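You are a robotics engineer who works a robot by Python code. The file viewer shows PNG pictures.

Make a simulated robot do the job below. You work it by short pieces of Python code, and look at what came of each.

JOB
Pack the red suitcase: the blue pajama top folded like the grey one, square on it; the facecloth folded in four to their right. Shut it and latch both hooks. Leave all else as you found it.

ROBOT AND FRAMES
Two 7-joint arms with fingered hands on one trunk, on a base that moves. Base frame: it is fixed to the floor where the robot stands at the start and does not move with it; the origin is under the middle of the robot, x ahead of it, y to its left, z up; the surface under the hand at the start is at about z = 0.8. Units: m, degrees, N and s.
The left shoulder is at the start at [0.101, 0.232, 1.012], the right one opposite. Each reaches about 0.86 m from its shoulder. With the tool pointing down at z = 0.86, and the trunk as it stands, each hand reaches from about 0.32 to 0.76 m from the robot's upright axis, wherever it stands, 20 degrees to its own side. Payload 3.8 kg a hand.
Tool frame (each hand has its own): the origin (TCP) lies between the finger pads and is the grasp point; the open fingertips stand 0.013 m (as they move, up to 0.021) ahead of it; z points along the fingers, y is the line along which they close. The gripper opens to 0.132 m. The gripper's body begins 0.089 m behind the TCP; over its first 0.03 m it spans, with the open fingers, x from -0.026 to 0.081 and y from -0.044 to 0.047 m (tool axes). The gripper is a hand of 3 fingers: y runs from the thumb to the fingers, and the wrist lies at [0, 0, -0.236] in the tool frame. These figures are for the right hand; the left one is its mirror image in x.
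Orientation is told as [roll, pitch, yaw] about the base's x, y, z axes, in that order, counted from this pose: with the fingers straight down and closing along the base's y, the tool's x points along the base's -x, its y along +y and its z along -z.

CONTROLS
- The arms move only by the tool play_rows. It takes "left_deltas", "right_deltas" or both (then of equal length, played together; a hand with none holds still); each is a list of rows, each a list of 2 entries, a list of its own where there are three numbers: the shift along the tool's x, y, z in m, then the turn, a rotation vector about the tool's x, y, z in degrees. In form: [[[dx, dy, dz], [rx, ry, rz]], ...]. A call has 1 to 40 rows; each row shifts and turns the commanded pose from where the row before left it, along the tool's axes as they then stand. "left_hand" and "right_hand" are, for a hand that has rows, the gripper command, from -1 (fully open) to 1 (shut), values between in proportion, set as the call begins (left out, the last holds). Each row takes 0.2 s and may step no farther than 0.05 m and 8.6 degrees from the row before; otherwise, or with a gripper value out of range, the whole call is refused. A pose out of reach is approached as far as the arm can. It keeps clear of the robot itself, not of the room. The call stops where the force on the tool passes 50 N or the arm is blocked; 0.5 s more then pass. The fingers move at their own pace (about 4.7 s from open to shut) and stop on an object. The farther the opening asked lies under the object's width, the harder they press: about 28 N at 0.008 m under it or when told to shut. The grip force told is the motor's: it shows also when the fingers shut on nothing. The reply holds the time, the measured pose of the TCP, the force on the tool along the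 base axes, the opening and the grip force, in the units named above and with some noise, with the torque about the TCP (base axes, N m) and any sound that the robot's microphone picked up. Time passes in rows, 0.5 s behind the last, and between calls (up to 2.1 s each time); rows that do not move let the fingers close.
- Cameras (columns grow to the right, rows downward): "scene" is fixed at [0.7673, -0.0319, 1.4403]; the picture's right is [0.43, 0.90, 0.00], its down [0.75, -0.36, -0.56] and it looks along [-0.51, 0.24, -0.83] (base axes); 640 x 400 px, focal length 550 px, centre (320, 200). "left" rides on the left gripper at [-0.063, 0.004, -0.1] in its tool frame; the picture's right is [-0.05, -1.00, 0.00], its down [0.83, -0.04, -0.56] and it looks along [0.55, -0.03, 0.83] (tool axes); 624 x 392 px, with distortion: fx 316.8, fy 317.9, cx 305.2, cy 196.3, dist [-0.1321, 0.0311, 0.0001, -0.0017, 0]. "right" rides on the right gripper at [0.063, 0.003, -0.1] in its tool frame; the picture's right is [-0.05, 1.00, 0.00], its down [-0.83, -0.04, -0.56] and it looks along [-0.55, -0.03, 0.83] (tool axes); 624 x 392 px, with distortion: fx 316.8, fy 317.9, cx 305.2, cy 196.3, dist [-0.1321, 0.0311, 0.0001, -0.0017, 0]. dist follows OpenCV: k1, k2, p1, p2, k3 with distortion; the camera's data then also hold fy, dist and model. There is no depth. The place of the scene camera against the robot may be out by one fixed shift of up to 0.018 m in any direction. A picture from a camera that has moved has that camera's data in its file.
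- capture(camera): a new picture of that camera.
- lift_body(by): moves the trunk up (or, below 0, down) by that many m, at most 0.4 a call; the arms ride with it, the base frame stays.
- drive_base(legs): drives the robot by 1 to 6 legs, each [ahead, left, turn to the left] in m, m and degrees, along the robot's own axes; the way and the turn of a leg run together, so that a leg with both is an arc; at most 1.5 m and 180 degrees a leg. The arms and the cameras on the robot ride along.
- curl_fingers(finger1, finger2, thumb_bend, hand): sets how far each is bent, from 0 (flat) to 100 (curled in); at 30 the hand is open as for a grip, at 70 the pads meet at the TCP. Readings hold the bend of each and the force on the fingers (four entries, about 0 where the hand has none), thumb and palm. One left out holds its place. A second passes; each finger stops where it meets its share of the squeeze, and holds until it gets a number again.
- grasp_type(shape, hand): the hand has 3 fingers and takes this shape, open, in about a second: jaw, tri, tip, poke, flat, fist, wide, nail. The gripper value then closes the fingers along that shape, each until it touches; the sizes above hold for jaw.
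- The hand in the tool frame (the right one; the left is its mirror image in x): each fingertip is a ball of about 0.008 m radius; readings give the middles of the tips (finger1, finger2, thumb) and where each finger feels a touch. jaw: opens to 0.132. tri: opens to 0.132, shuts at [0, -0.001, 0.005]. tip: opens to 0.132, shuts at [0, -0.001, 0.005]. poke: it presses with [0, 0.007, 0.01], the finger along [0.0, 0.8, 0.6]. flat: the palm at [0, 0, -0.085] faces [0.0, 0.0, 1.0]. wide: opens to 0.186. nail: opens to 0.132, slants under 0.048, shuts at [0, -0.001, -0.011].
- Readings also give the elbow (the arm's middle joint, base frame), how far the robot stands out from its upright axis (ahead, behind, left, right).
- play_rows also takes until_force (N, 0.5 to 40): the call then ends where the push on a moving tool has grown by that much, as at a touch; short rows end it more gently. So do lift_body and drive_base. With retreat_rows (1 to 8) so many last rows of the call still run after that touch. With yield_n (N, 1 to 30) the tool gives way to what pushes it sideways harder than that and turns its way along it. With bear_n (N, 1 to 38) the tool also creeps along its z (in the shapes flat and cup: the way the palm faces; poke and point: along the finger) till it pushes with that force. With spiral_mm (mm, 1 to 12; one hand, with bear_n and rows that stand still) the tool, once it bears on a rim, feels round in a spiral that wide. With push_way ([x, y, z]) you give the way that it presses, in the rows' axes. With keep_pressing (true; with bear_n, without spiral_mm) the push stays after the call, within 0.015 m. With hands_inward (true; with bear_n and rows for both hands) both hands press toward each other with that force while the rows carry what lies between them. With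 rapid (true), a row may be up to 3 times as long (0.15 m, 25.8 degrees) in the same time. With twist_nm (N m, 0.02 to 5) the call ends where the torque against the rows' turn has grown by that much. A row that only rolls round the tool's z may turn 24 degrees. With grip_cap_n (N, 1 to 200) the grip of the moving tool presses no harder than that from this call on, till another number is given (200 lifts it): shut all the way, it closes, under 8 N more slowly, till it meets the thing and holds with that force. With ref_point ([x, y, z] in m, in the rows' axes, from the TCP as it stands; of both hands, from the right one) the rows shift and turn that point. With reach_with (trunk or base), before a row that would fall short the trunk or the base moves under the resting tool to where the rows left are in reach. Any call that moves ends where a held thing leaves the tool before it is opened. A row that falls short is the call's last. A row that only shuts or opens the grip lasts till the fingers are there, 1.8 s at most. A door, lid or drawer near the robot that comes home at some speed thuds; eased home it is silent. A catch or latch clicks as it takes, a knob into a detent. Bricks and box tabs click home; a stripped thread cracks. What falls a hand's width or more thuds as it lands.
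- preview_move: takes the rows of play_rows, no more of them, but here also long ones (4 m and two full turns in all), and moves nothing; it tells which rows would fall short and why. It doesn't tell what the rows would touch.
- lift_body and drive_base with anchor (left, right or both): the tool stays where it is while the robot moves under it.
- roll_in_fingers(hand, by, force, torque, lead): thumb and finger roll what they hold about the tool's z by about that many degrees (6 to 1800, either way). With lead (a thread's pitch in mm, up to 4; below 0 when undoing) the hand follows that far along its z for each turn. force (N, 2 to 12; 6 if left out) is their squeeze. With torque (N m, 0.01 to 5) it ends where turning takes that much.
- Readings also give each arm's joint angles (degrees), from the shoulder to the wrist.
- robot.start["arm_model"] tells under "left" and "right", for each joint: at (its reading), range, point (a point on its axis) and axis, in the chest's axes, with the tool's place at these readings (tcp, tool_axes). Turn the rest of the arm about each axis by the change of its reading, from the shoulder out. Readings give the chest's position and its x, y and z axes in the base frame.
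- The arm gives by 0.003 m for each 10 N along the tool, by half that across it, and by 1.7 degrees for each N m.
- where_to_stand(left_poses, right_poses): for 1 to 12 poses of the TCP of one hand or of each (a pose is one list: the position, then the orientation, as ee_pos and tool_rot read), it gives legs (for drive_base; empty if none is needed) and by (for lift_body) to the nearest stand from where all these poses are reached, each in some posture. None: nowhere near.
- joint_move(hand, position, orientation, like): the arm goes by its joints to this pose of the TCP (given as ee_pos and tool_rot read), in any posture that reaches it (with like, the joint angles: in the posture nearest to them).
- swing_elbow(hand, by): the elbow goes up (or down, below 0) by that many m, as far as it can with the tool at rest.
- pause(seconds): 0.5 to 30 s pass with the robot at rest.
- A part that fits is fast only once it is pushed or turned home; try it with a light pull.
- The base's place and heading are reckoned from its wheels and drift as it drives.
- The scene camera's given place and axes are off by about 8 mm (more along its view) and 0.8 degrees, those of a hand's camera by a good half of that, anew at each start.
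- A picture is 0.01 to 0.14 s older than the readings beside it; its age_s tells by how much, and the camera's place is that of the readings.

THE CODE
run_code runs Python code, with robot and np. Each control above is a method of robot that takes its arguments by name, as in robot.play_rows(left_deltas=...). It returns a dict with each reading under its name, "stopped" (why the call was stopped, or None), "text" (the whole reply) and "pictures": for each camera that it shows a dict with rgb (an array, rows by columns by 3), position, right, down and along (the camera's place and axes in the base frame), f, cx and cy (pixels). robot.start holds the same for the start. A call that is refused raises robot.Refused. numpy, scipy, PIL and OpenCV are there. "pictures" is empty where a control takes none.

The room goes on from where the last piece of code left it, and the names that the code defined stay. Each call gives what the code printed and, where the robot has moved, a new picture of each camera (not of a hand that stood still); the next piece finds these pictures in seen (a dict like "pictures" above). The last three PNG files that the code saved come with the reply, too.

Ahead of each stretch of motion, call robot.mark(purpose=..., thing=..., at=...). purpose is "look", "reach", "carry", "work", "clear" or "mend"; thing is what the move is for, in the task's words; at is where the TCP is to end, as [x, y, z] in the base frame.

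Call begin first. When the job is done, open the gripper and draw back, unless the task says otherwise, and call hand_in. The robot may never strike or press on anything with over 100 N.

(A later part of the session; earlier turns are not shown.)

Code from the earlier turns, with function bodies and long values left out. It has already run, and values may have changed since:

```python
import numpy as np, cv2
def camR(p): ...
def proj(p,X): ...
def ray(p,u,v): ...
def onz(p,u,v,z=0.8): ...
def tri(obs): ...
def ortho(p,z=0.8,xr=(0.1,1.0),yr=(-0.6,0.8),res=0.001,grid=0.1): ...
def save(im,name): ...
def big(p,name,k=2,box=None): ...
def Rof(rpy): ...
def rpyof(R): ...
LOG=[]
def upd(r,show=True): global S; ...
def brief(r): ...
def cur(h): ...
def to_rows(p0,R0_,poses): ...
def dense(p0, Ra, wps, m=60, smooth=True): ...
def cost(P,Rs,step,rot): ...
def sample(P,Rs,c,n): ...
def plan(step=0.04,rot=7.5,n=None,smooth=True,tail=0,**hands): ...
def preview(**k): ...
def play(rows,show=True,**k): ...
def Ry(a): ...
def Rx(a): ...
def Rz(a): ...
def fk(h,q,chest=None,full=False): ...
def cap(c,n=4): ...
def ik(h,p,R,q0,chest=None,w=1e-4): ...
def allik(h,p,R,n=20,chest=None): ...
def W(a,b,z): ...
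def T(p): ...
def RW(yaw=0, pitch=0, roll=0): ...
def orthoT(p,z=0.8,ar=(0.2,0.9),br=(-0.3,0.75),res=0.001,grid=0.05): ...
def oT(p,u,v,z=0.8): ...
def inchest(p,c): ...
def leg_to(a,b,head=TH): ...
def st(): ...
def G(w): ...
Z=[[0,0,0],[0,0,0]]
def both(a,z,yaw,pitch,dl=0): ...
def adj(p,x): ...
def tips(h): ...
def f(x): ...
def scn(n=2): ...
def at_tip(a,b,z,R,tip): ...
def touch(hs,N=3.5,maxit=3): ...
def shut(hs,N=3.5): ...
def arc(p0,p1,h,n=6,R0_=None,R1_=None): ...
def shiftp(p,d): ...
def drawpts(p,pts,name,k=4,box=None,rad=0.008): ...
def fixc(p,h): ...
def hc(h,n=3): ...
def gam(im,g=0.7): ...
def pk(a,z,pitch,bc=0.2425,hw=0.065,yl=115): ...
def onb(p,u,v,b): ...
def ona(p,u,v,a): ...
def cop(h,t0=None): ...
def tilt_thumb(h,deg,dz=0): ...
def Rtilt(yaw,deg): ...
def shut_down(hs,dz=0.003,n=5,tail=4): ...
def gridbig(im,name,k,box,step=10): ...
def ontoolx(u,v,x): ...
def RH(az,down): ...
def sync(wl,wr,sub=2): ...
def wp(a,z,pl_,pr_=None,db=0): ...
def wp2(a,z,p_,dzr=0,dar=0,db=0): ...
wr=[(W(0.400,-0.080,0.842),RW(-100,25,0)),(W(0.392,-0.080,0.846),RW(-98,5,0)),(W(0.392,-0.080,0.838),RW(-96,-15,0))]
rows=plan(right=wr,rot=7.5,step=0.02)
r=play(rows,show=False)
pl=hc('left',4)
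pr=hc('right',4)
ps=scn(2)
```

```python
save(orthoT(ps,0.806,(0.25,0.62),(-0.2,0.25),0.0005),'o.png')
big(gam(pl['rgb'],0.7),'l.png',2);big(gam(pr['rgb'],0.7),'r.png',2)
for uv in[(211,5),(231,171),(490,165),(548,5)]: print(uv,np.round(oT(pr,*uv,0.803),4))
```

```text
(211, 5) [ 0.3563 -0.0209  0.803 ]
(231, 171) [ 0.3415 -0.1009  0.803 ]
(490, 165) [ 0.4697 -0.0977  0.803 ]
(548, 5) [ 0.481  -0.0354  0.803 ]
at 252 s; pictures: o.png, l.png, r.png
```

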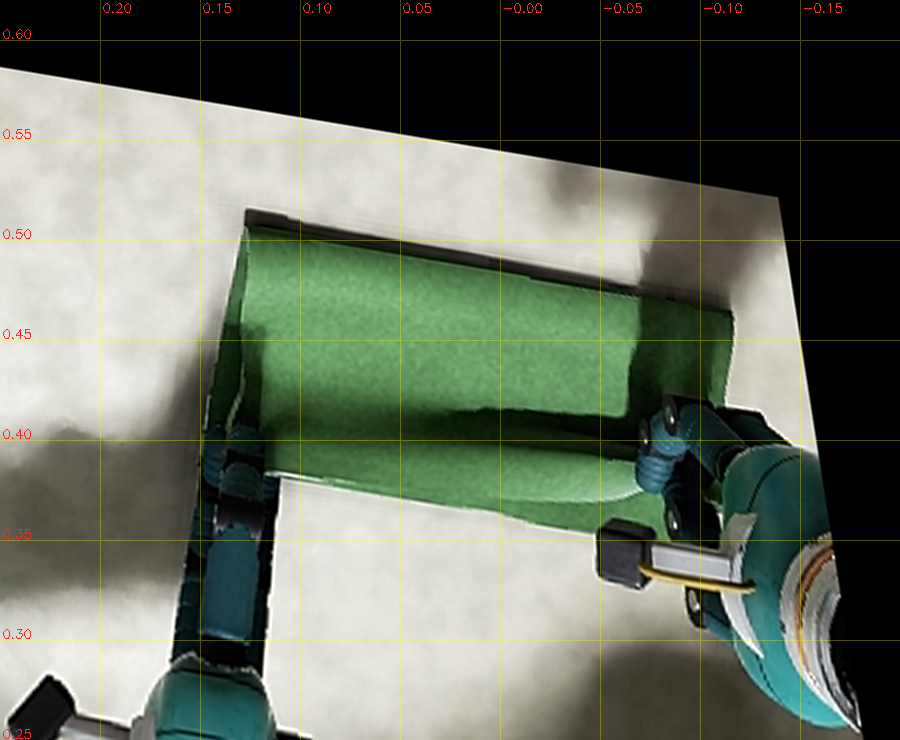

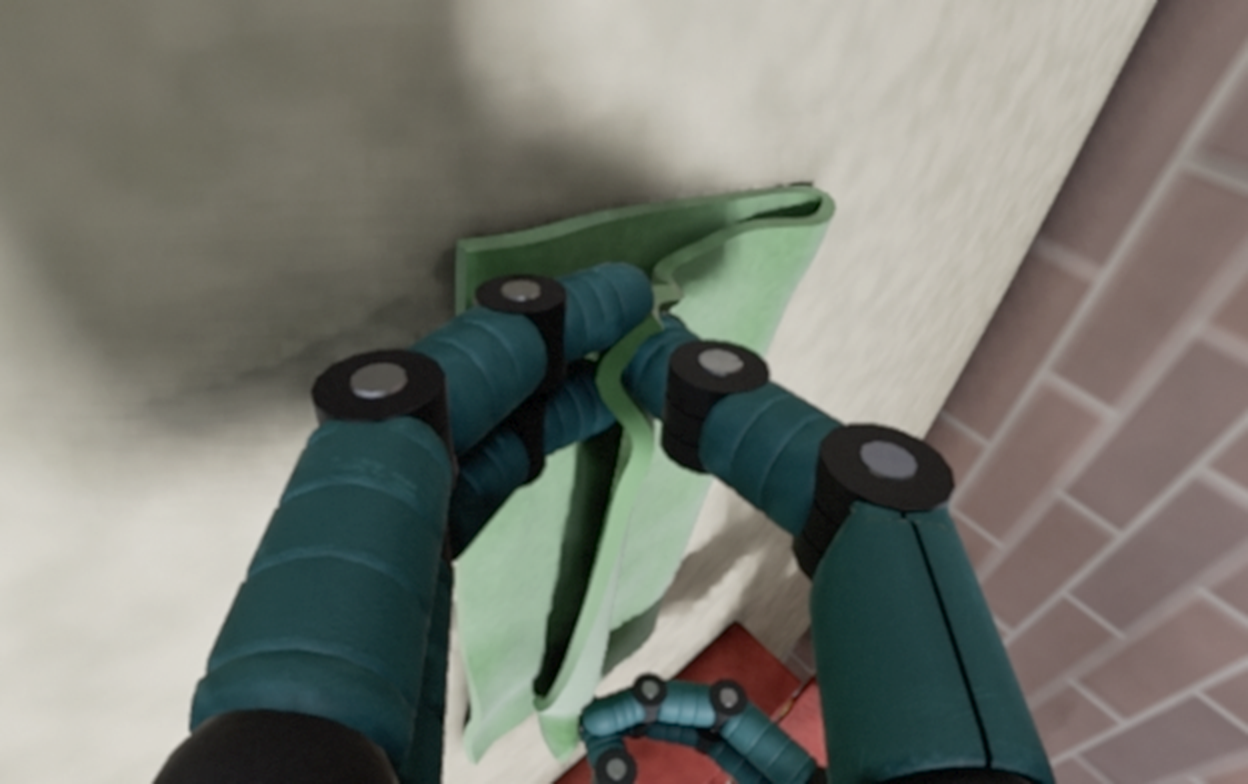

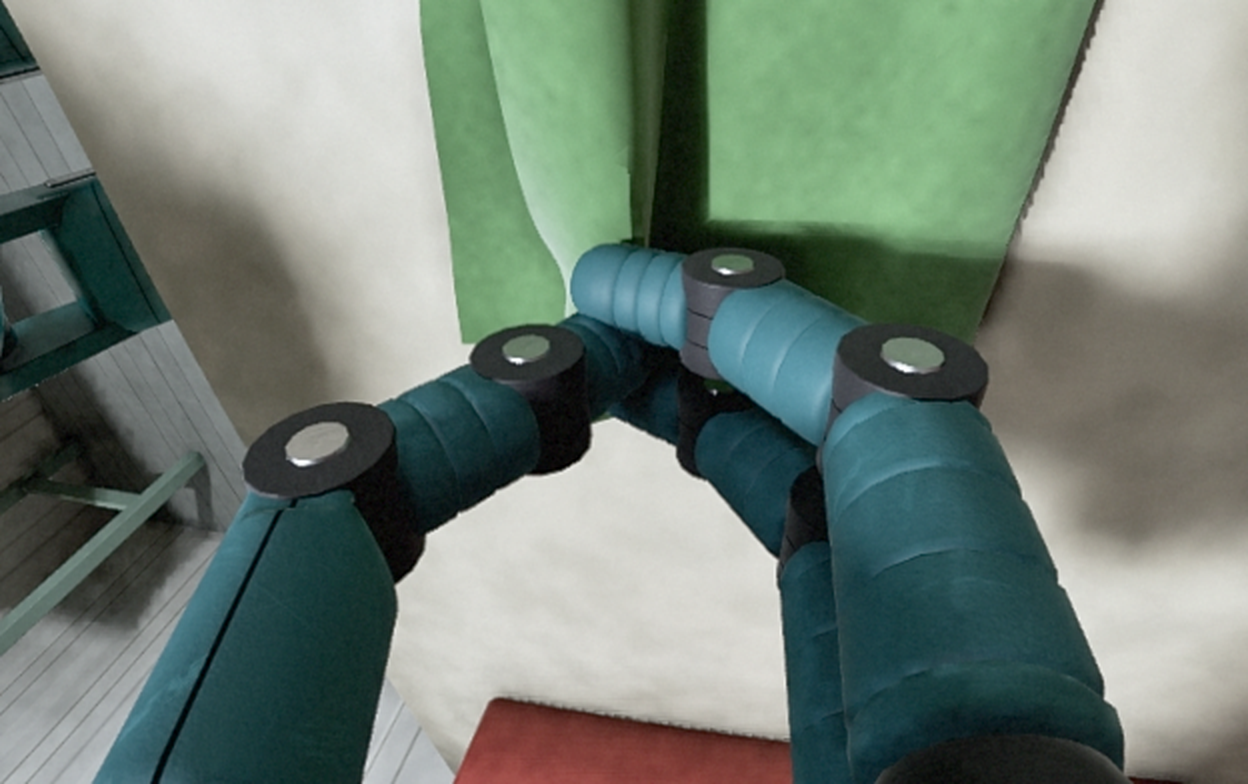

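```python
pL,RL=cur('left');pR,RR=cur('right')
robot.mark(purpose='clear',thing='facecloth',at=[float(x) for x in W(0.36,0.03,0.88)])
rows=plan(left=[(pL+W(-0.002,0,-0.002),RL)],right=[(pR+W(0.002,0,-0.009),RW(-96,-18,0))],n=2,tail=0)
r=play(rows,show=False)
r=play({'left_deltas':[Z]*4,'right_deltas':[Z]*4},show=False,left_hand=G(0.03),right_hand=G(0.045));print(r['stopped'])
pL,RL=cur('left');pR,RR=cur('right')
wl=[(pL+W(-0.022,0.004,0.022),RL),(W(0.37,0.19,0.90),RW(90,25,-12)),(W(0.40,0.26,0.93),RW(90,10,-12))]
wr=[(pR+W(0,0,0.035),RR),(W(0.40,-0.05,0.92),RW(-115,-5,0))]
rows=plan(left=wl,right=wr)
r=play(rows,show=False);print(r['stopped']);st()
ps=scn(3);save(orthoT(ps,0.806,(0.25,0.62),(-0.2,0.25),0.0005),'o.png')
```

```text
None
None
base [-0.0198 -0.0313] 0.5 chest [-0.0188 -0.0341  1.1622]
left [0.3994 0.2609 0.9294] [-10.4  11.7  88. ] F [ 0.2 -0.6  0.4] w 0.0297
right [ 0.4011 -0.0501  0.9187] [  -4.6   -2.1 -115.4] F [ 0.2 -0.1  0. ] w 0.0454
at 257 s; pictures: scene, right, left, o.png
```

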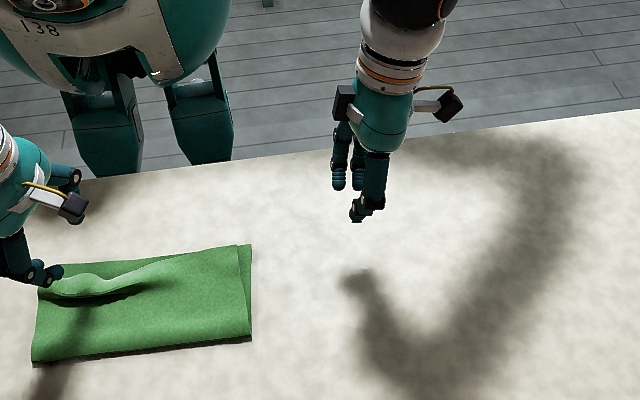

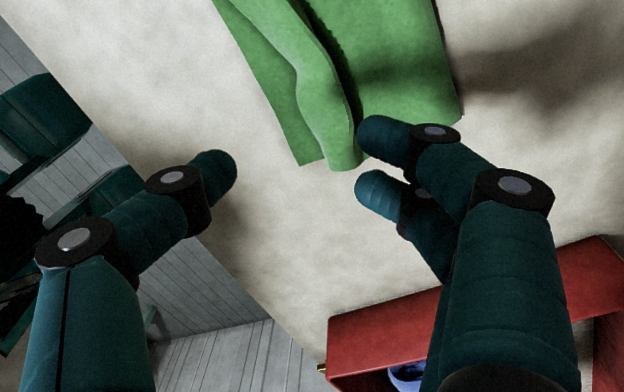

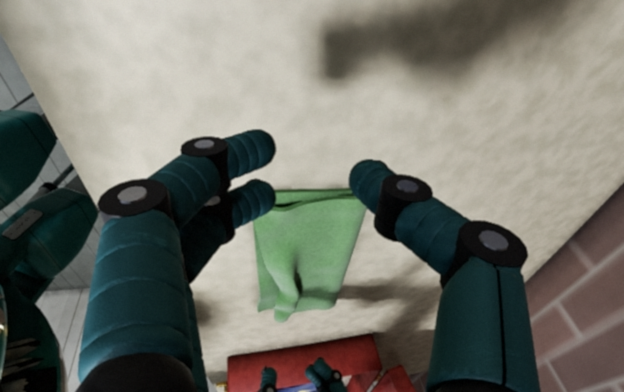

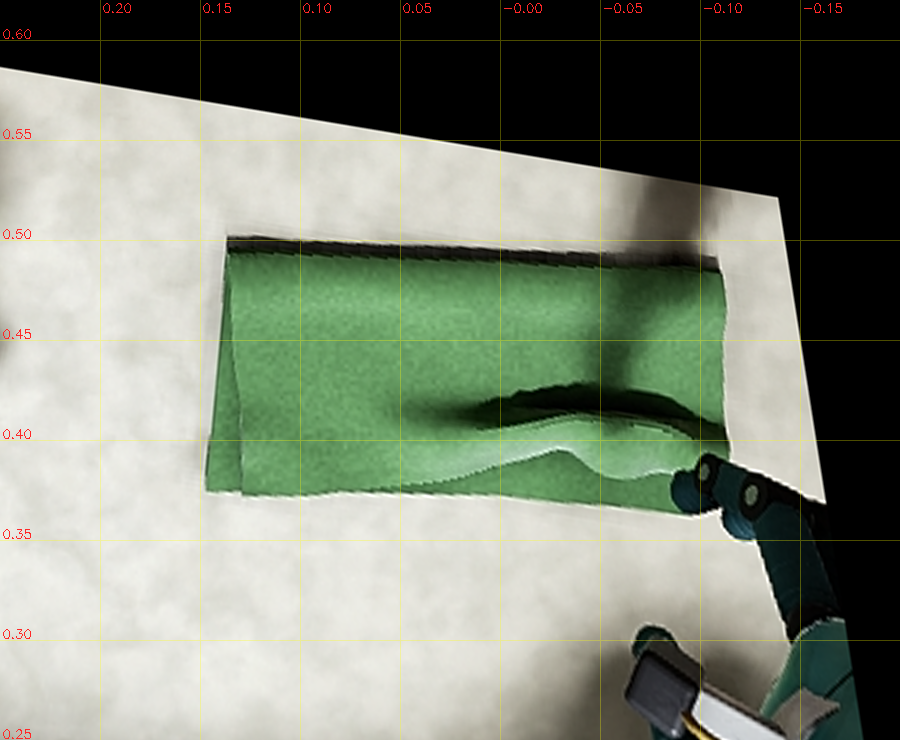

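```python
pl=hc('left',5);pr=hc('right',5)
gridbig(pl['rgb'],'l.png',7,(235,180,375,335),20)
gridbig(pr['rgb'],'r.png',4.5,(200,0,420,200),20)
gridbig(ps['rgb'],'s.png',6,(20,235,190,335),20)
```

```text
at 257 s; pictures: l.png, r.png, s.png
```

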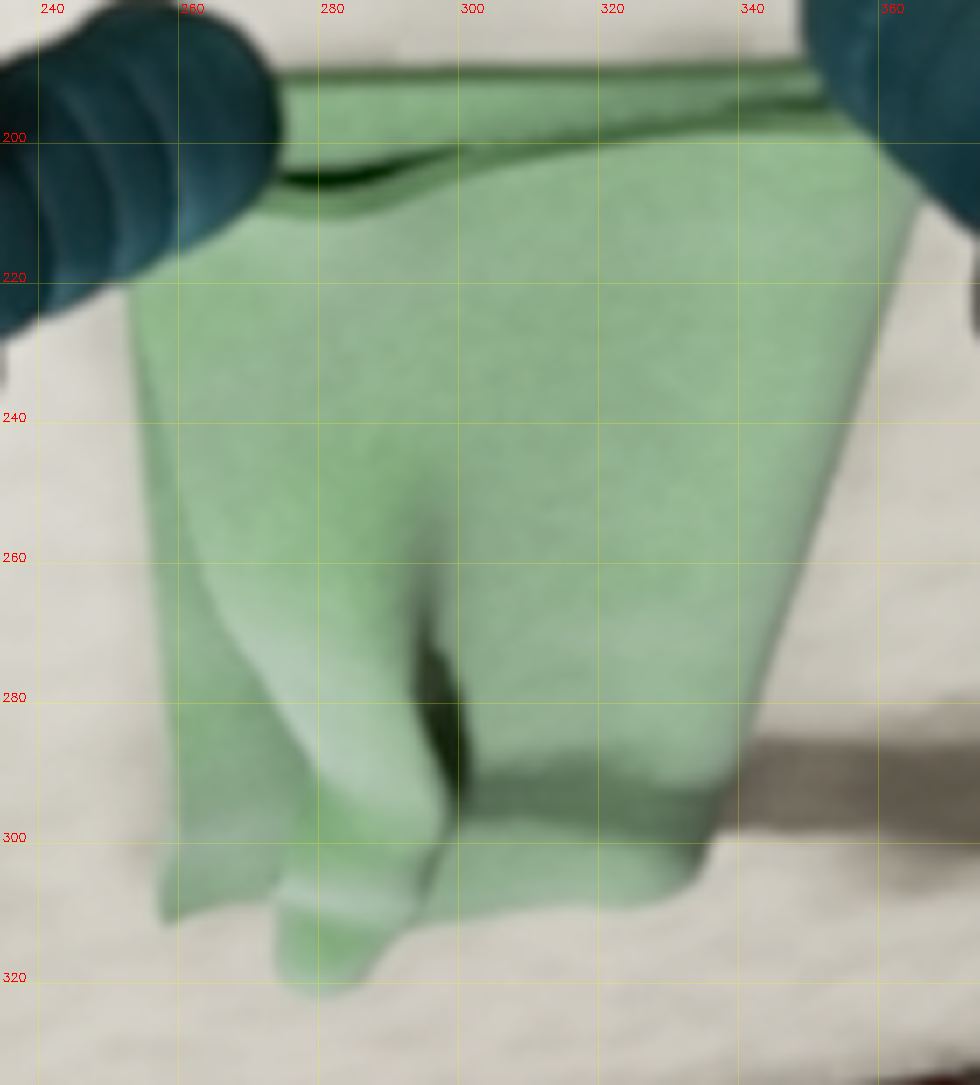

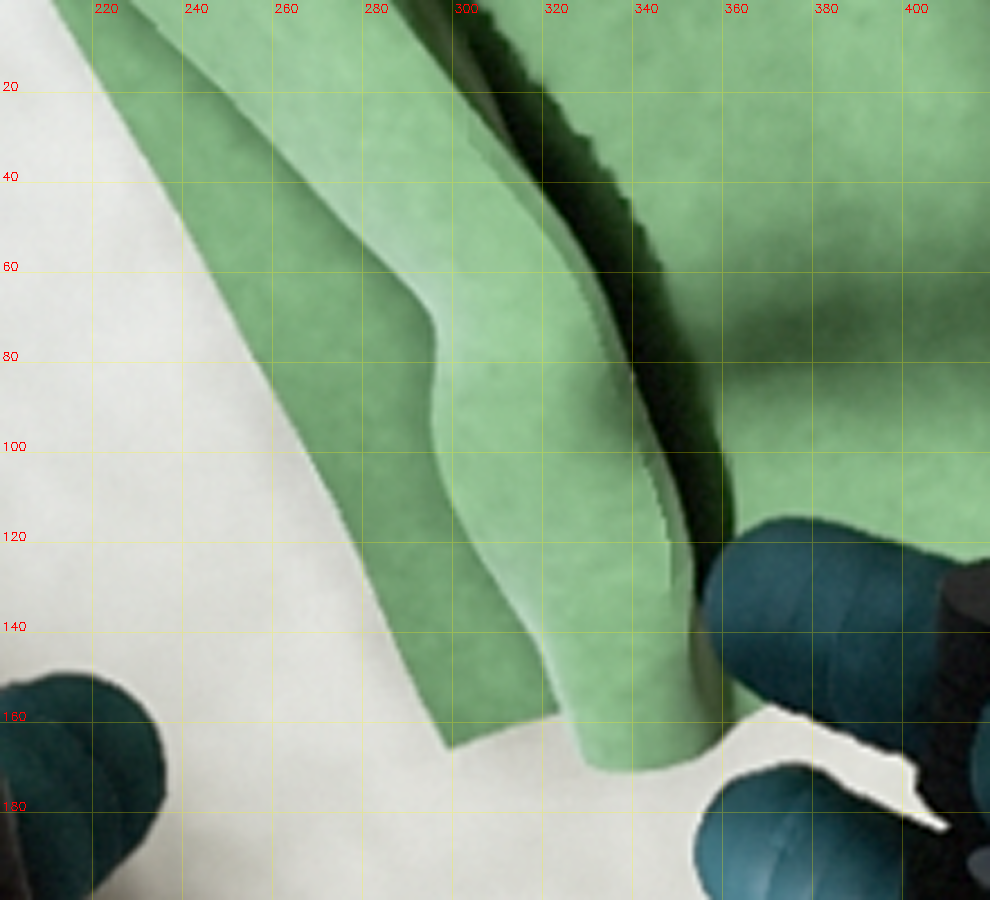

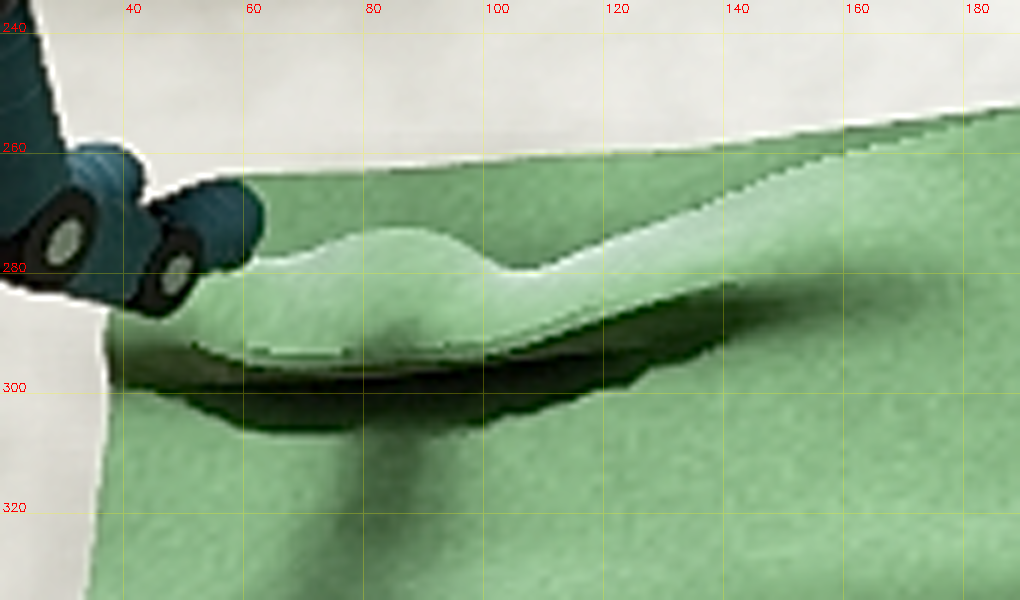

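```python
def t3(*o):
    X,e=tri(list(o));return np.round(T(X),4),np.round(e,4)
print('lower corner',t3((pl,258,311.5),(pr,299.5,165.5)))
print('end apex',t3((pl,281,322),(pr,338,171)))
print('notch',t3((pl,280,291),(pr,296,72),(ps,106,279.5)))
print('notch lr',t3((pl,280,291),(pr,296,72)),t3((pr,296,72),(ps,106,279.5)))
print('bulge',t3((pl,276,302),(pr,296,100),(ps,87,272.5)))
print('far crest',t3((pl,298,296),(pr,335,72),(ps,98,293)))
for uv in[(228,0),(260,33),(290,62),(296,72),(296,100),(310,125),(323,157)]: print(uv,np.round(oT(pr,*uv,0.806),4))
print('cams',T(pl['position']),T(pr['position']),T(ps['position']))
im=pr['rgb'][0:200,200:420].astype(float);g=im[...,1]
g=np.clip((g-90)/(210-90),0,1)*255
save(cv2.resize(g.astype(np.uint8),None,fx=4.5,fy=4.5,interpolation=cv2.INTER_CUBIC),'r.png')
```

```text
lower corner (array([ 0.3658, -0.0978,  0.8135]), array([0.0004, 0.0004]))
end apex (array([ 0.3957, -0.1042,  0.8315]), array([0.0019, 0.0019]))
notch (array([ 0.3985, -0.0329,  0.8168]), array([0.0017, 0.0032, 0.0046]))
notch lr (array([ 0.3978, -0.036 ,  0.8171]), array([0.0002, 0.0002])) (array([ 0.3927, -0.0368,  0.7998]), array([0.0026, 0.0026]))
bulge (array([ 0.3915, -0.0493,  0.825 ]), array([0.0003, 0.0009, 0.0009]))
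far crest (array([ 0.4203, -0.0402,  0.8242]), array([0.0009, 0.0052, 0.0058]))
(228, 0) [0.3802 0.02   0.806 ]
(260, 33) [ 0.3872 -0.006   0.806 ]
(290, 62) [ 0.395  -0.0305  0.806 ]
(296, 72) [ 0.3953 -0.038   0.806 ]
(296, 100) [ 0.3859 -0.0547  0.806 ]
(310, 125) [ 0.3858 -0.0754  0.806 ]
(323, 157) [ 0.3824 -0.1028  0.806 ]
cams [0.3778 0.3415 1.0127] [ 0.4409 -0.001   1.0187] [0.7314 0.1881 1.4142]
at 257 s; pictures: r.png
```

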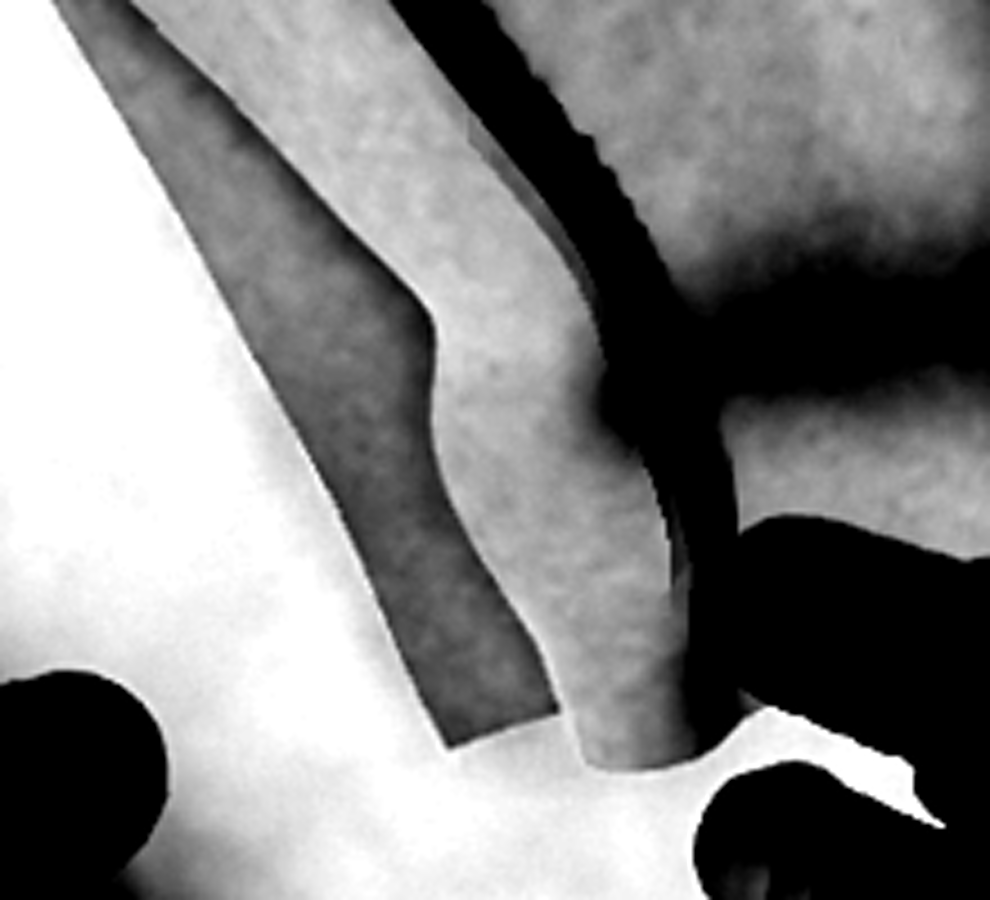

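```python
wr=[(W(0.40,-0.08,0.92),RW(-50,0,0)),(W(0.395,-0.11,0.905),RW(20,0,8)),(W(0.39,-0.135,0.865),RW(85,0,22))]
rows=plan(right=wr,rot=8.3)
print(len(rows['right_deltas']));print(robot.preview_move(**rows)['text'])
```

```text
25
every row is in reach
right fingertips at the last pose, as now bent (base frame): [[0.307, -0.233, 0.856], [0.315, -0.213, 0.866], [0.37, -0.245, 0.86]]
at 257 s; pictures: scene
```

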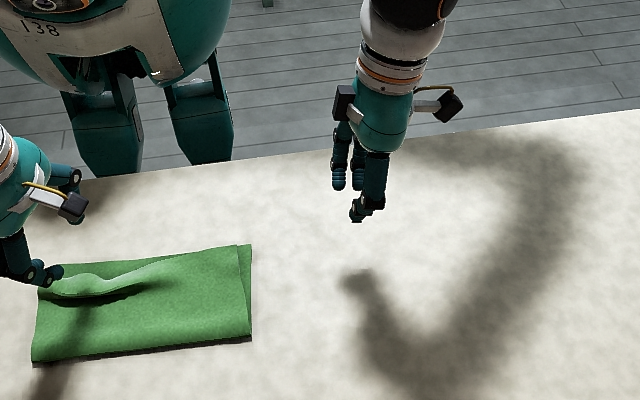

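```python
robot.mark(purpose='mend',thing='facecloth',at=[float(x) for x in W(0.39,-0.135,0.865)])
r=play(rows,show=False);print(r['stopped']);st()
pr2=hc('right',5)
big(gam(pr2['rgb'],0.7),'r.png',2)
```

```text
None
base [-0.0198 -0.0313] 0.5 chest [-0.0186 -0.034   1.1621]
left [0.3996 0.2603 0.9289] [-10.3  11.8  88. ] F [ 0.  -0.4  0.1] w 0.0297
right [ 0.3902 -0.1359  0.8645] [  2.2 -21.9  84.9] F [-0.   0.1 -0.3] w 0.0454
at 263 s; pictures: scene, right, r.png
```

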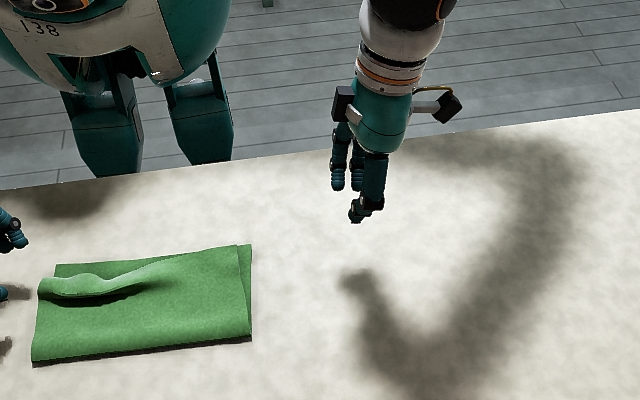

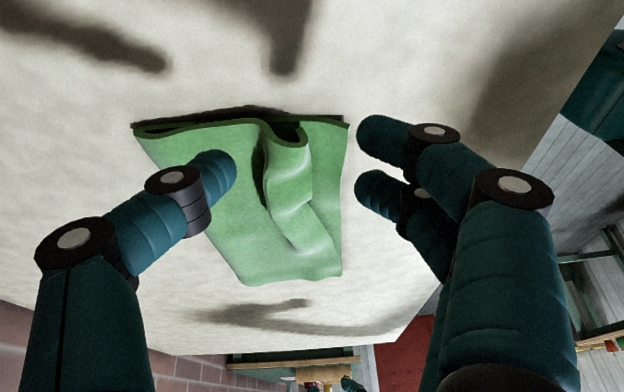

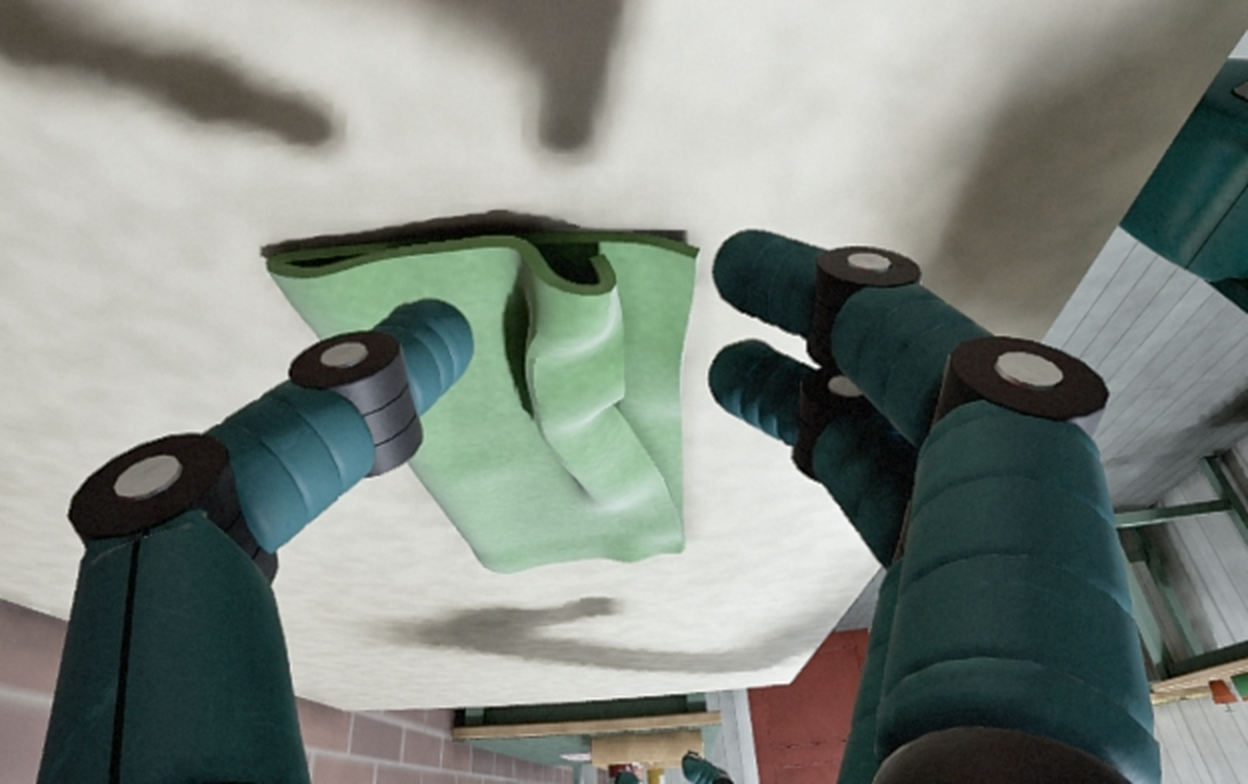

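```python
im=np.ascontiguousarray(pr2['rgb'][95:290,225:365][::-1,::-1])
save(cv2.resize(gam(im,0.6),None,fx=6,fy=6,interpolation=cv2.INTER_CUBIC),'r.png')
im=np.ascontiguousarray(pr2['rgb'][100:160,240:355][::-1,::-1])
save(cv2.resize(gam(im,0.4),None,fx=10,fy=10,interpolation=cv2.INTER_CUBIC),'r2.png')
print('lower corner',t3((pl,258,311.5),(pr,299.5,165.5),(pr2,348.5,126)))
print('apex',t3((pr,338,171),(pr2,293,147)))
for uv in[(300,127),(307,140),(293,147),(272,138),(260,121),(132,130),(348,124)]: print(uv,np.round(onb(pr2,*uv,-0.105),4))
print('notch',t3((pl,280,291),(pr,296,72),(pr2,309,202)))
```

```text
lower corner (array([ 0.3645, -0.1016,  0.8099]), array([0.0022, 0.0018, 0.0016]))
apex (array([ 0.3934, -0.1083,  0.8257]), array([0.001, 0.001]))
(300, 127) [ 0.3904 -0.105   0.8077]
(307, 140) [ 0.3871 -0.105   0.8184]
(293, 147) [ 0.3948 -0.105   0.8222]
(272, 138) [ 0.4063 -0.105   0.8135]
(260, 121) [ 0.4135 -0.105   0.7983]
(132, 130) [ 0.4983 -0.105   0.7884]
(348, 124) [ 0.3639 -0.105   0.8101]
notch (array([ 0.3962, -0.0375,  0.8147]), array([0.0024, 0.0013, 0.003 ]))
at 263 s; pictures: r.png, r2.png
```

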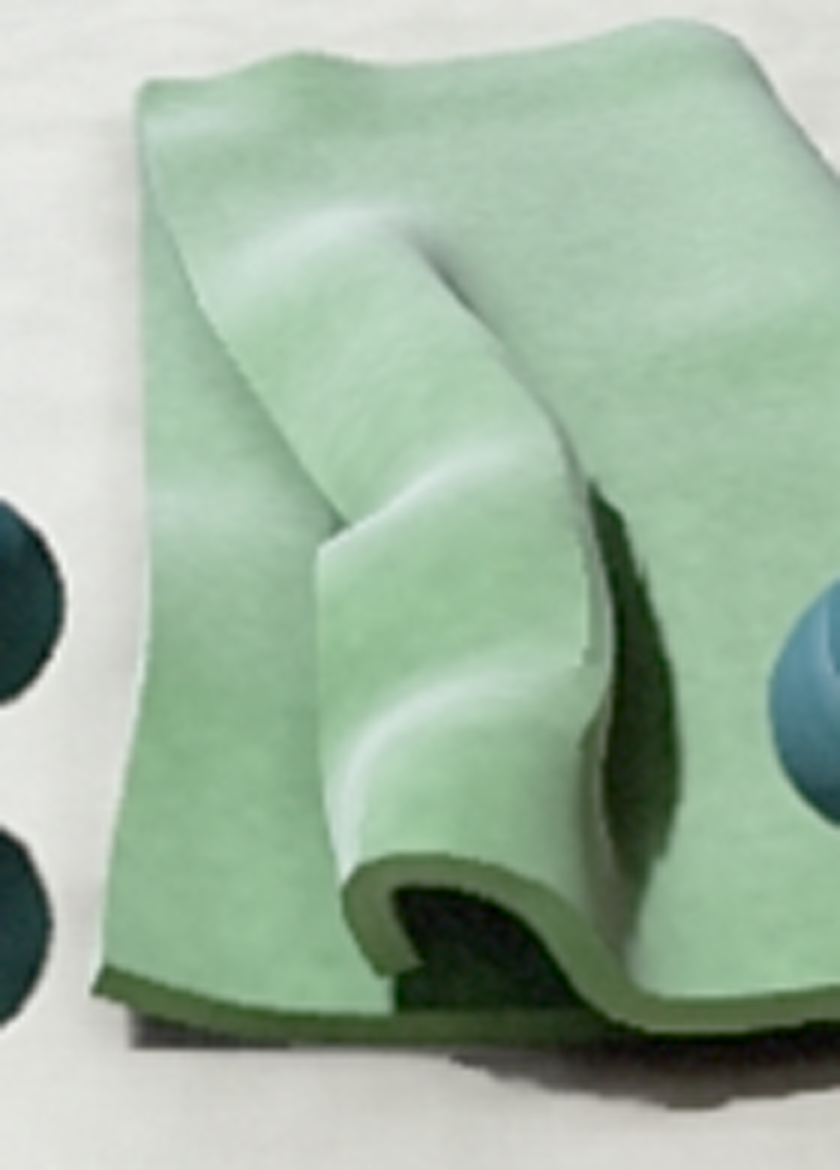

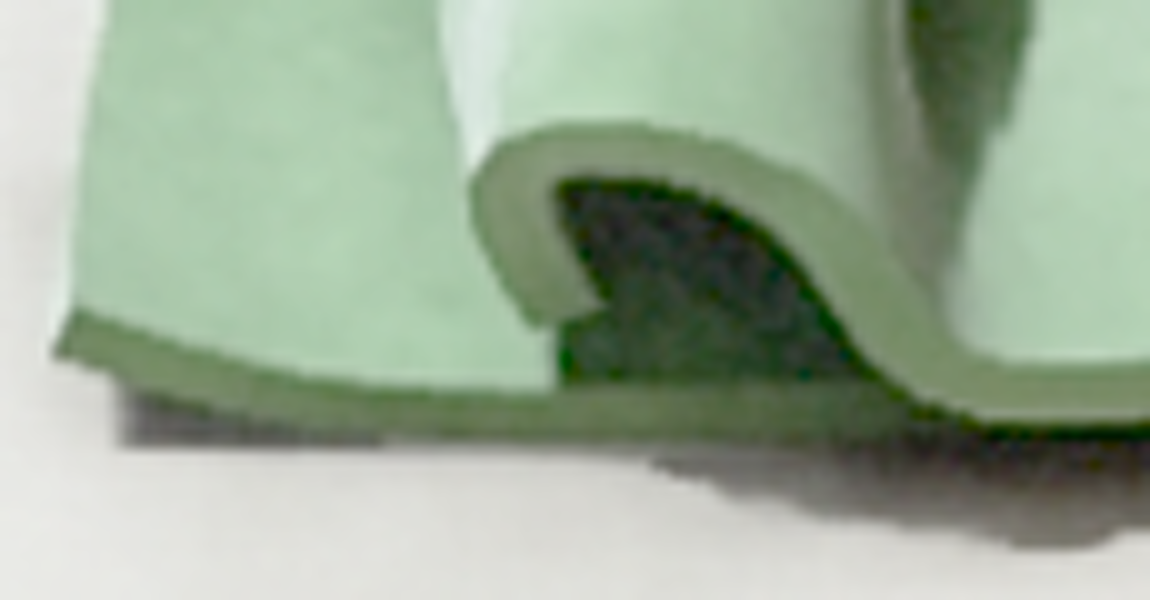

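```python
D=[]
for r_ in LOG:
    for h in('left','right'):
        if h+'_fingertips' in r_ and r_.get(h+'_shape')=='jaw' and r_[h+'_width']>0.01:
            t=np.array(r_[h+'_fingertips']);D.append((r_[h+'_width'],(t[0,1]+t[1,1])/2,(t[0,2]+t[1,2])/2,t[2,1],t[2,2]))
D=np.array(sorted(set(D)));print(len(D));print(np.round(D[::max(1,len(D)//30)],4))
CF=[np.polyfit(D[:,0],D[:,k],2) for k in range(1,5)]
def tipm(w):
    v=[np.polyval(c,w) for c in CF];return np.array([0,v[0],v[1]]),np.array([0,v[2],v[3]])
for w in(0.02,0.034,0.05,0.07,0.1): print(w,tipm(w))
```

```text
73
[[ 0.0155  0.0161  0.0046 -0.018   0.0041]
 [ 0.0169  0.0158  0.0054 -0.0177  0.004 ]
 [ 0.0227  0.0198  0.0058 -0.0201  0.0033]
 [ 0.0234  0.0189  0.0051 -0.0206  0.0048]
 [ 0.0238  0.0206  0.0054 -0.022   0.0037]
 [ 0.0247  0.0203  0.0049 -0.022   0.0037]
 [ 0.0248  0.0198  0.0055 -0.021   0.0038]
 [ 0.0254  0.0212  0.0052 -0.0224  0.0048]
 [ 0.0257  0.0205  0.0054 -0.0203  0.0037]
 [ 0.0265  0.0216  0.0051 -0.0222  0.0042]
 [ 0.0268  0.021   0.0053 -0.0222  0.004 ]
 [ 0.0272  0.0207  0.0048 -0.0218  0.0039]
 [ 0.0274  0.0216  0.0051 -0.0222  0.0042]
 [ 0.0275  0.0206  0.0044 -0.0224  0.0052]
 [ 0.0277  0.022   0.0052 -0.023   0.0042]
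 [ 0.0281  0.022   0.005  -0.0225  0.0043]
 [ 0.0286  0.022   0.005  -0.0225  0.0043]
 [ 0.0295  0.0226  0.0048 -0.0237  0.0041]
 [ 0.0297  0.0233  0.0047 -0.0237  0.0041]
 [ 0.0304  0.023   0.0048 -0.024   0.0041]
 [ 0.031   0.0224  0.0049 -0.024   0.0041]
 [ 0.0311  0.0238  0.0051 -0.0253  0.0042]
 [ 0.0313  0.0242  0.0048 -0.0241  0.0035]
 [ 0.032   0.0238  0.0048 -0.0251  0.0044]
 [ 0.04    0.0283  0.0048 -0.0292  0.004 ]
 [ 0.0409  0.0283  0.0048 -0.0292  0.004 ]
 [ 0.0423  0.0291  0.0053 -0.0301  0.0039]
 [ 0.0441  0.0298  0.0052 -0.0299  0.0034]
 [ 0.0457  0.0302  0.0052 -0.0321  0.004 ]
 [ 0.0459  0.0309  0.0057 -0.0302  0.0039]
 [ 0.0481  0.032   0.0054 -0.0331  0.0038]
 [ 0.049   0.0331  0.0051 -0.0346  0.0041]
 [ 0.0497  0.0329  0.0054 -0.0346  0.0041]
 [ 0.0508  0.034   0.0054 -0.0338  0.0039]
 [ 0.0598  0.0382  0.0044 -0.0395  0.0038]
 [ 0.0601  0.038   0.0047 -0.0387  0.0037]
 [ 0.1319  0.0739  0.0047 -0.0746  0.0032]]
0.02 (array([0.    , 0.0176, 0.005 ]), array([ 0.    , -0.0189,  0.0041]))
0.034 (array([0.    , 0.0249, 0.0051]), array([ 0.    , -0.026 ,  0.0041]))
0.05 (array([0.    , 0.0332, 0.0052]), array([ 0.    , -0.0341,  0.004 ]))
0.07 (array([0.    , 0.0434, 0.0052]), array([ 0.    , -0.0441,  0.0039]))
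0.1 (array([0.    , 0.0583, 0.005 ]), array([ 0.    , -0.0591,  0.0037]))
at 263 s; pictures: none, as the robot has not moved
```

```python
def span_pose(th,fi,yaw_ref=None):
    # th, fi: table-frame ball centres of thumb and mid of fingers -> pose, width
    th=W(*th);fi=W(*fi);d=np.linalg.norm(fi-th);w=(d-0.0163)/1.018
    f_,t_=tipm(w);y=(fi-th)/d
    z=np.array([0,0,-1.]);z=z-y*z.dot(y);z/=np.linalg.norm(z);x=np.cross(y,z)
    R=np.stack([x,y,z],1);R=R@Rx(-np.degrees(np.arctan2(f_[2]-t_[2],f_[1]-t_[1])))
    return (th-R@t_,R),w
(pA,RA),wA=span_pose((0.456,-0.075,0.817),(0.377,-0.075,0.829))
print(T(pA),wA,np.round(T(pA+RA@tipm(wA)[0]),4))
rows=plan(right=[(W(0.405,-0.10,0.862),RW(88,-3,10)),(pA+np.array([0,0,0.025]),RA),(pA,RA)],step=0.02,rot=6,tail=1)
print(robot.preview_move(**rows)['text'])
robot.mark(purpose='mend',thing='facecloth',at=[float(x) for x in pA])
r=play(rows,show=False,right_hand=G(wA));print(r['stopped'])
touch(['right'],2.5);st();print([np.round(T(t),4) for t in tips('right')],cop('right'))
```

```text
[ 0.4169 -0.075   0.8275] 0.062481527508734695 [ 0.377 -0.075  0.829]
every row is in reach
right fingertips at the last pose, as now bent (base frame): [[0.348, -0.188, 0.827], [0.355, -0.165, 0.828], [0.411, -0.193, 0.819]]
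None
base [-0.0198 -0.0313] 0.5 chest [-0.0187 -0.0339  1.1621]
left [0.3995 0.2603 0.9288] [-10.3  11.8  88. ] F [ 0.1 -0.4  0.3] w 0.0297
right [ 0.4163 -0.0745  0.8251] [ 9.5  0.2 89.8] F [-0.  -0.3  2. ] w 0.0625
[array([ 0.3766, -0.0854,  0.8265]), array([ 0.377 , -0.0626,  0.8269]), array([ 0.4562, -0.0747,  0.8146])] [-0.0073 -0.0427 -0.0087]
at 266 s; pictures: scene, right
```

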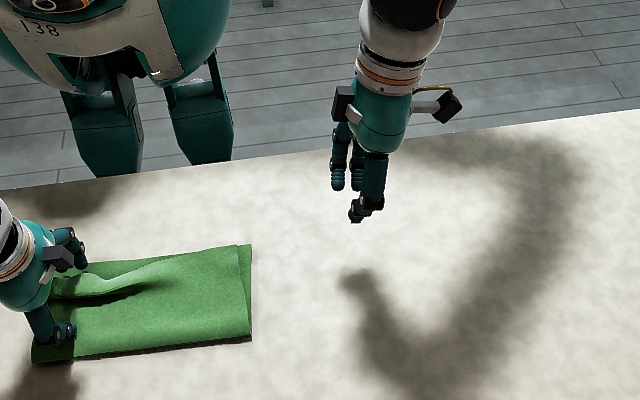

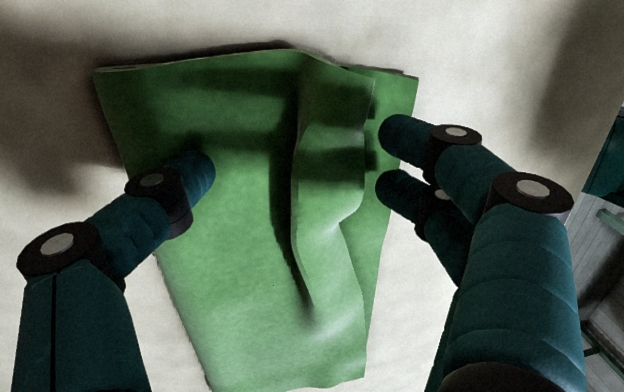

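```python
th0=T(tips('right')[2]);th0[2]-=0.0008
def span_rows(h,th,fis):
    p,R=cur(h);ps_=[span_pose(th,f)[0] for f in fis]
    return {h+'_deltas':to_rows(p,R,ps_)},span_pose(th,fis[-1])[1]
b0=th0[1]
rows,w=span_rows('right',th0,[(0.384,b0,0.8268),(0.390,b0,0.826),(0.396,b0,0.824),(0.402,b0,0.821),(0.403,b0,0.818),(0.403,b0,0.818)])
robot.mark(purpose='mend',thing='facecloth',at=[float(x) for x in W(0.43,b0,0.822)])
r=play(rows,show=False,right_hand=G(w));print(r['stopped']);st();print([np.round(T(t),4) for t in tips('right')],cop('right'))
pr2=hc('right',3);big(gam(pr2['rgb'],0.6),'r.png',3,(150,20,480,330))
```

```text
None
base [-0.0198 -0.0313] 0.5 chest [-0.0187 -0.0339  1.1622]
left [0.3994 0.2604 0.9287] [-10.3  11.8  88. ] F [ 0.  -0.4  0.3] w 0.0297
right [ 0.43   -0.0741  0.8208] [ 5.8 -0.3 90.3] F [0.9 0.1 4. ] w 0.0142
[array([ 0.42  , -0.086 ,  0.8186]), array([ 0.4187, -0.0621,  0.8189]), array([ 0.4424, -0.0744,  0.8161])] [ 0.0075  0.0056 -0.001 ]
at 268 s; pictures: scene, right, r.png
```

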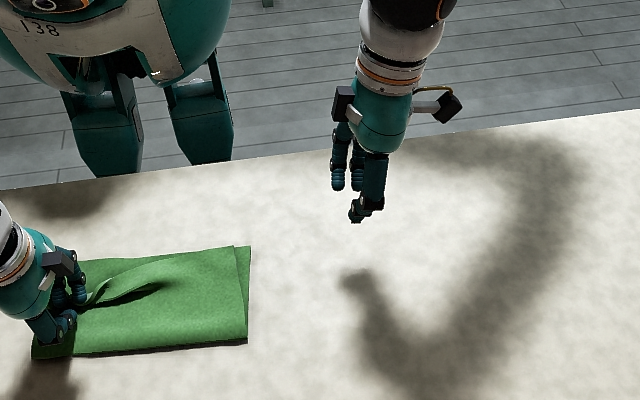

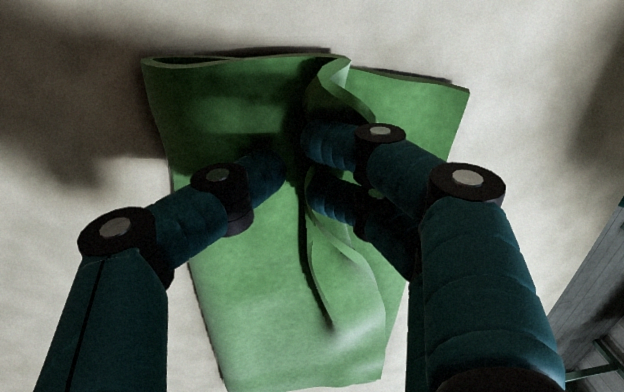

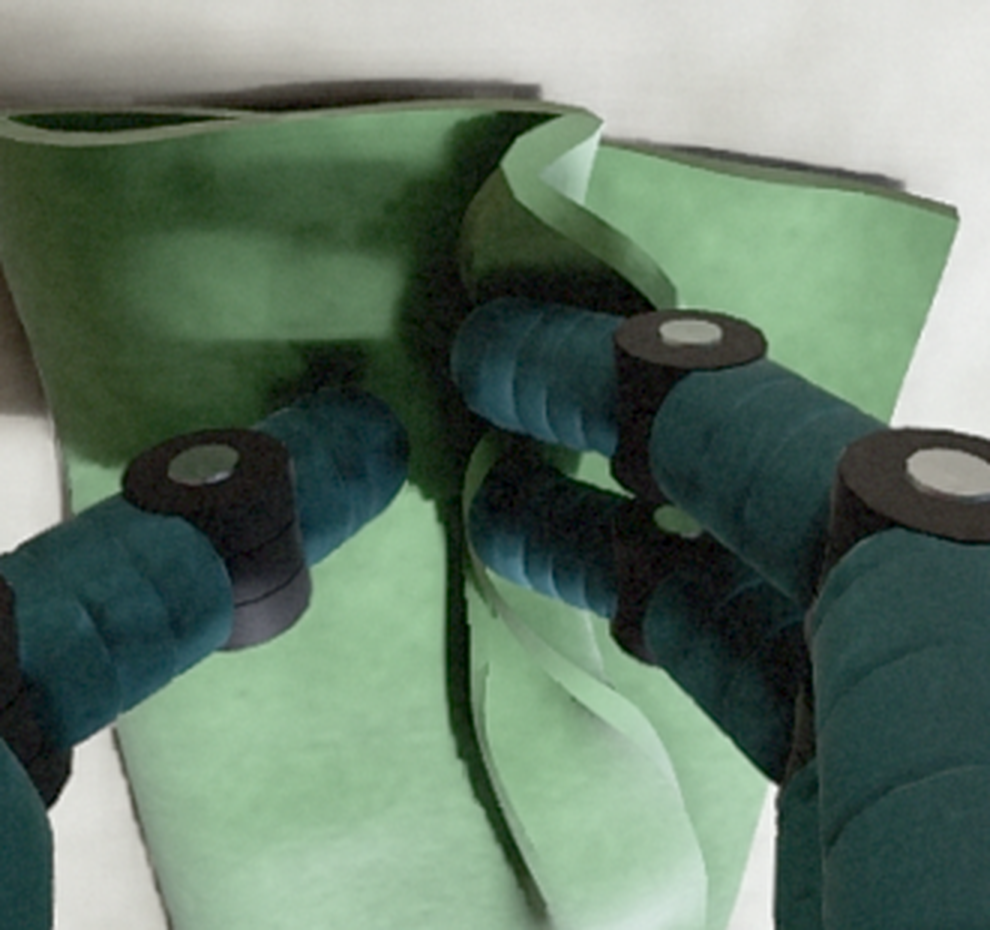

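```python
th0=T(tips('right')[2]);th0[2]=0.8135;b0=th0[1]
fis=[(0.412,b0,0.8172),(0.405,b0,0.8165),(0.399,b0,0.816),(0.393,b0,0.8155),(0.387,b0,0.815),(0.381,b0,0.8148),(0.375,b0,0.8146),(0.369,b0,0.8145),(0.364,b0,0.8145),(0.364,b0,0.8145)]
rows,w=span_rows('right',th0,fis);print(w)
robot.mark(purpose='mend',thing='facecloth',at=[float(x) for x in W(0.403,b0,0.819)])
r=play(rows,show=False,right_hand=G(w));print(r['stopped']);st();print([np.round(T(t),4) for t in tips('right')],cop('right'))
pr2=hc('right',3);big(gam(pr2['rgb'],0.6),'r.png',3,(80,20,450,392))
```

```text
0.06099709117115764
None
base [-0.0198 -0.0313] 0.5 chest [-0.0186 -0.0339  1.1621]
left [0.3994 0.2604 0.9288] [-10.3  11.8  88. ] F [ 0.2 -0.6  0.3] w 0.0297
right [ 0.4033 -0.0754  0.8185] [ 1.3  0.3 89.7] F [ 0.7 -0.   3.3] w 0.0335
[array([ 0.3795, -0.0874,  0.8151]), array([ 0.3782, -0.0638,  0.8141]), array([ 0.4282, -0.0758,  0.8142])] [ 0.0077 -0.0172  0.0034]
at 270 s; pictures: scene, right, r.png
```

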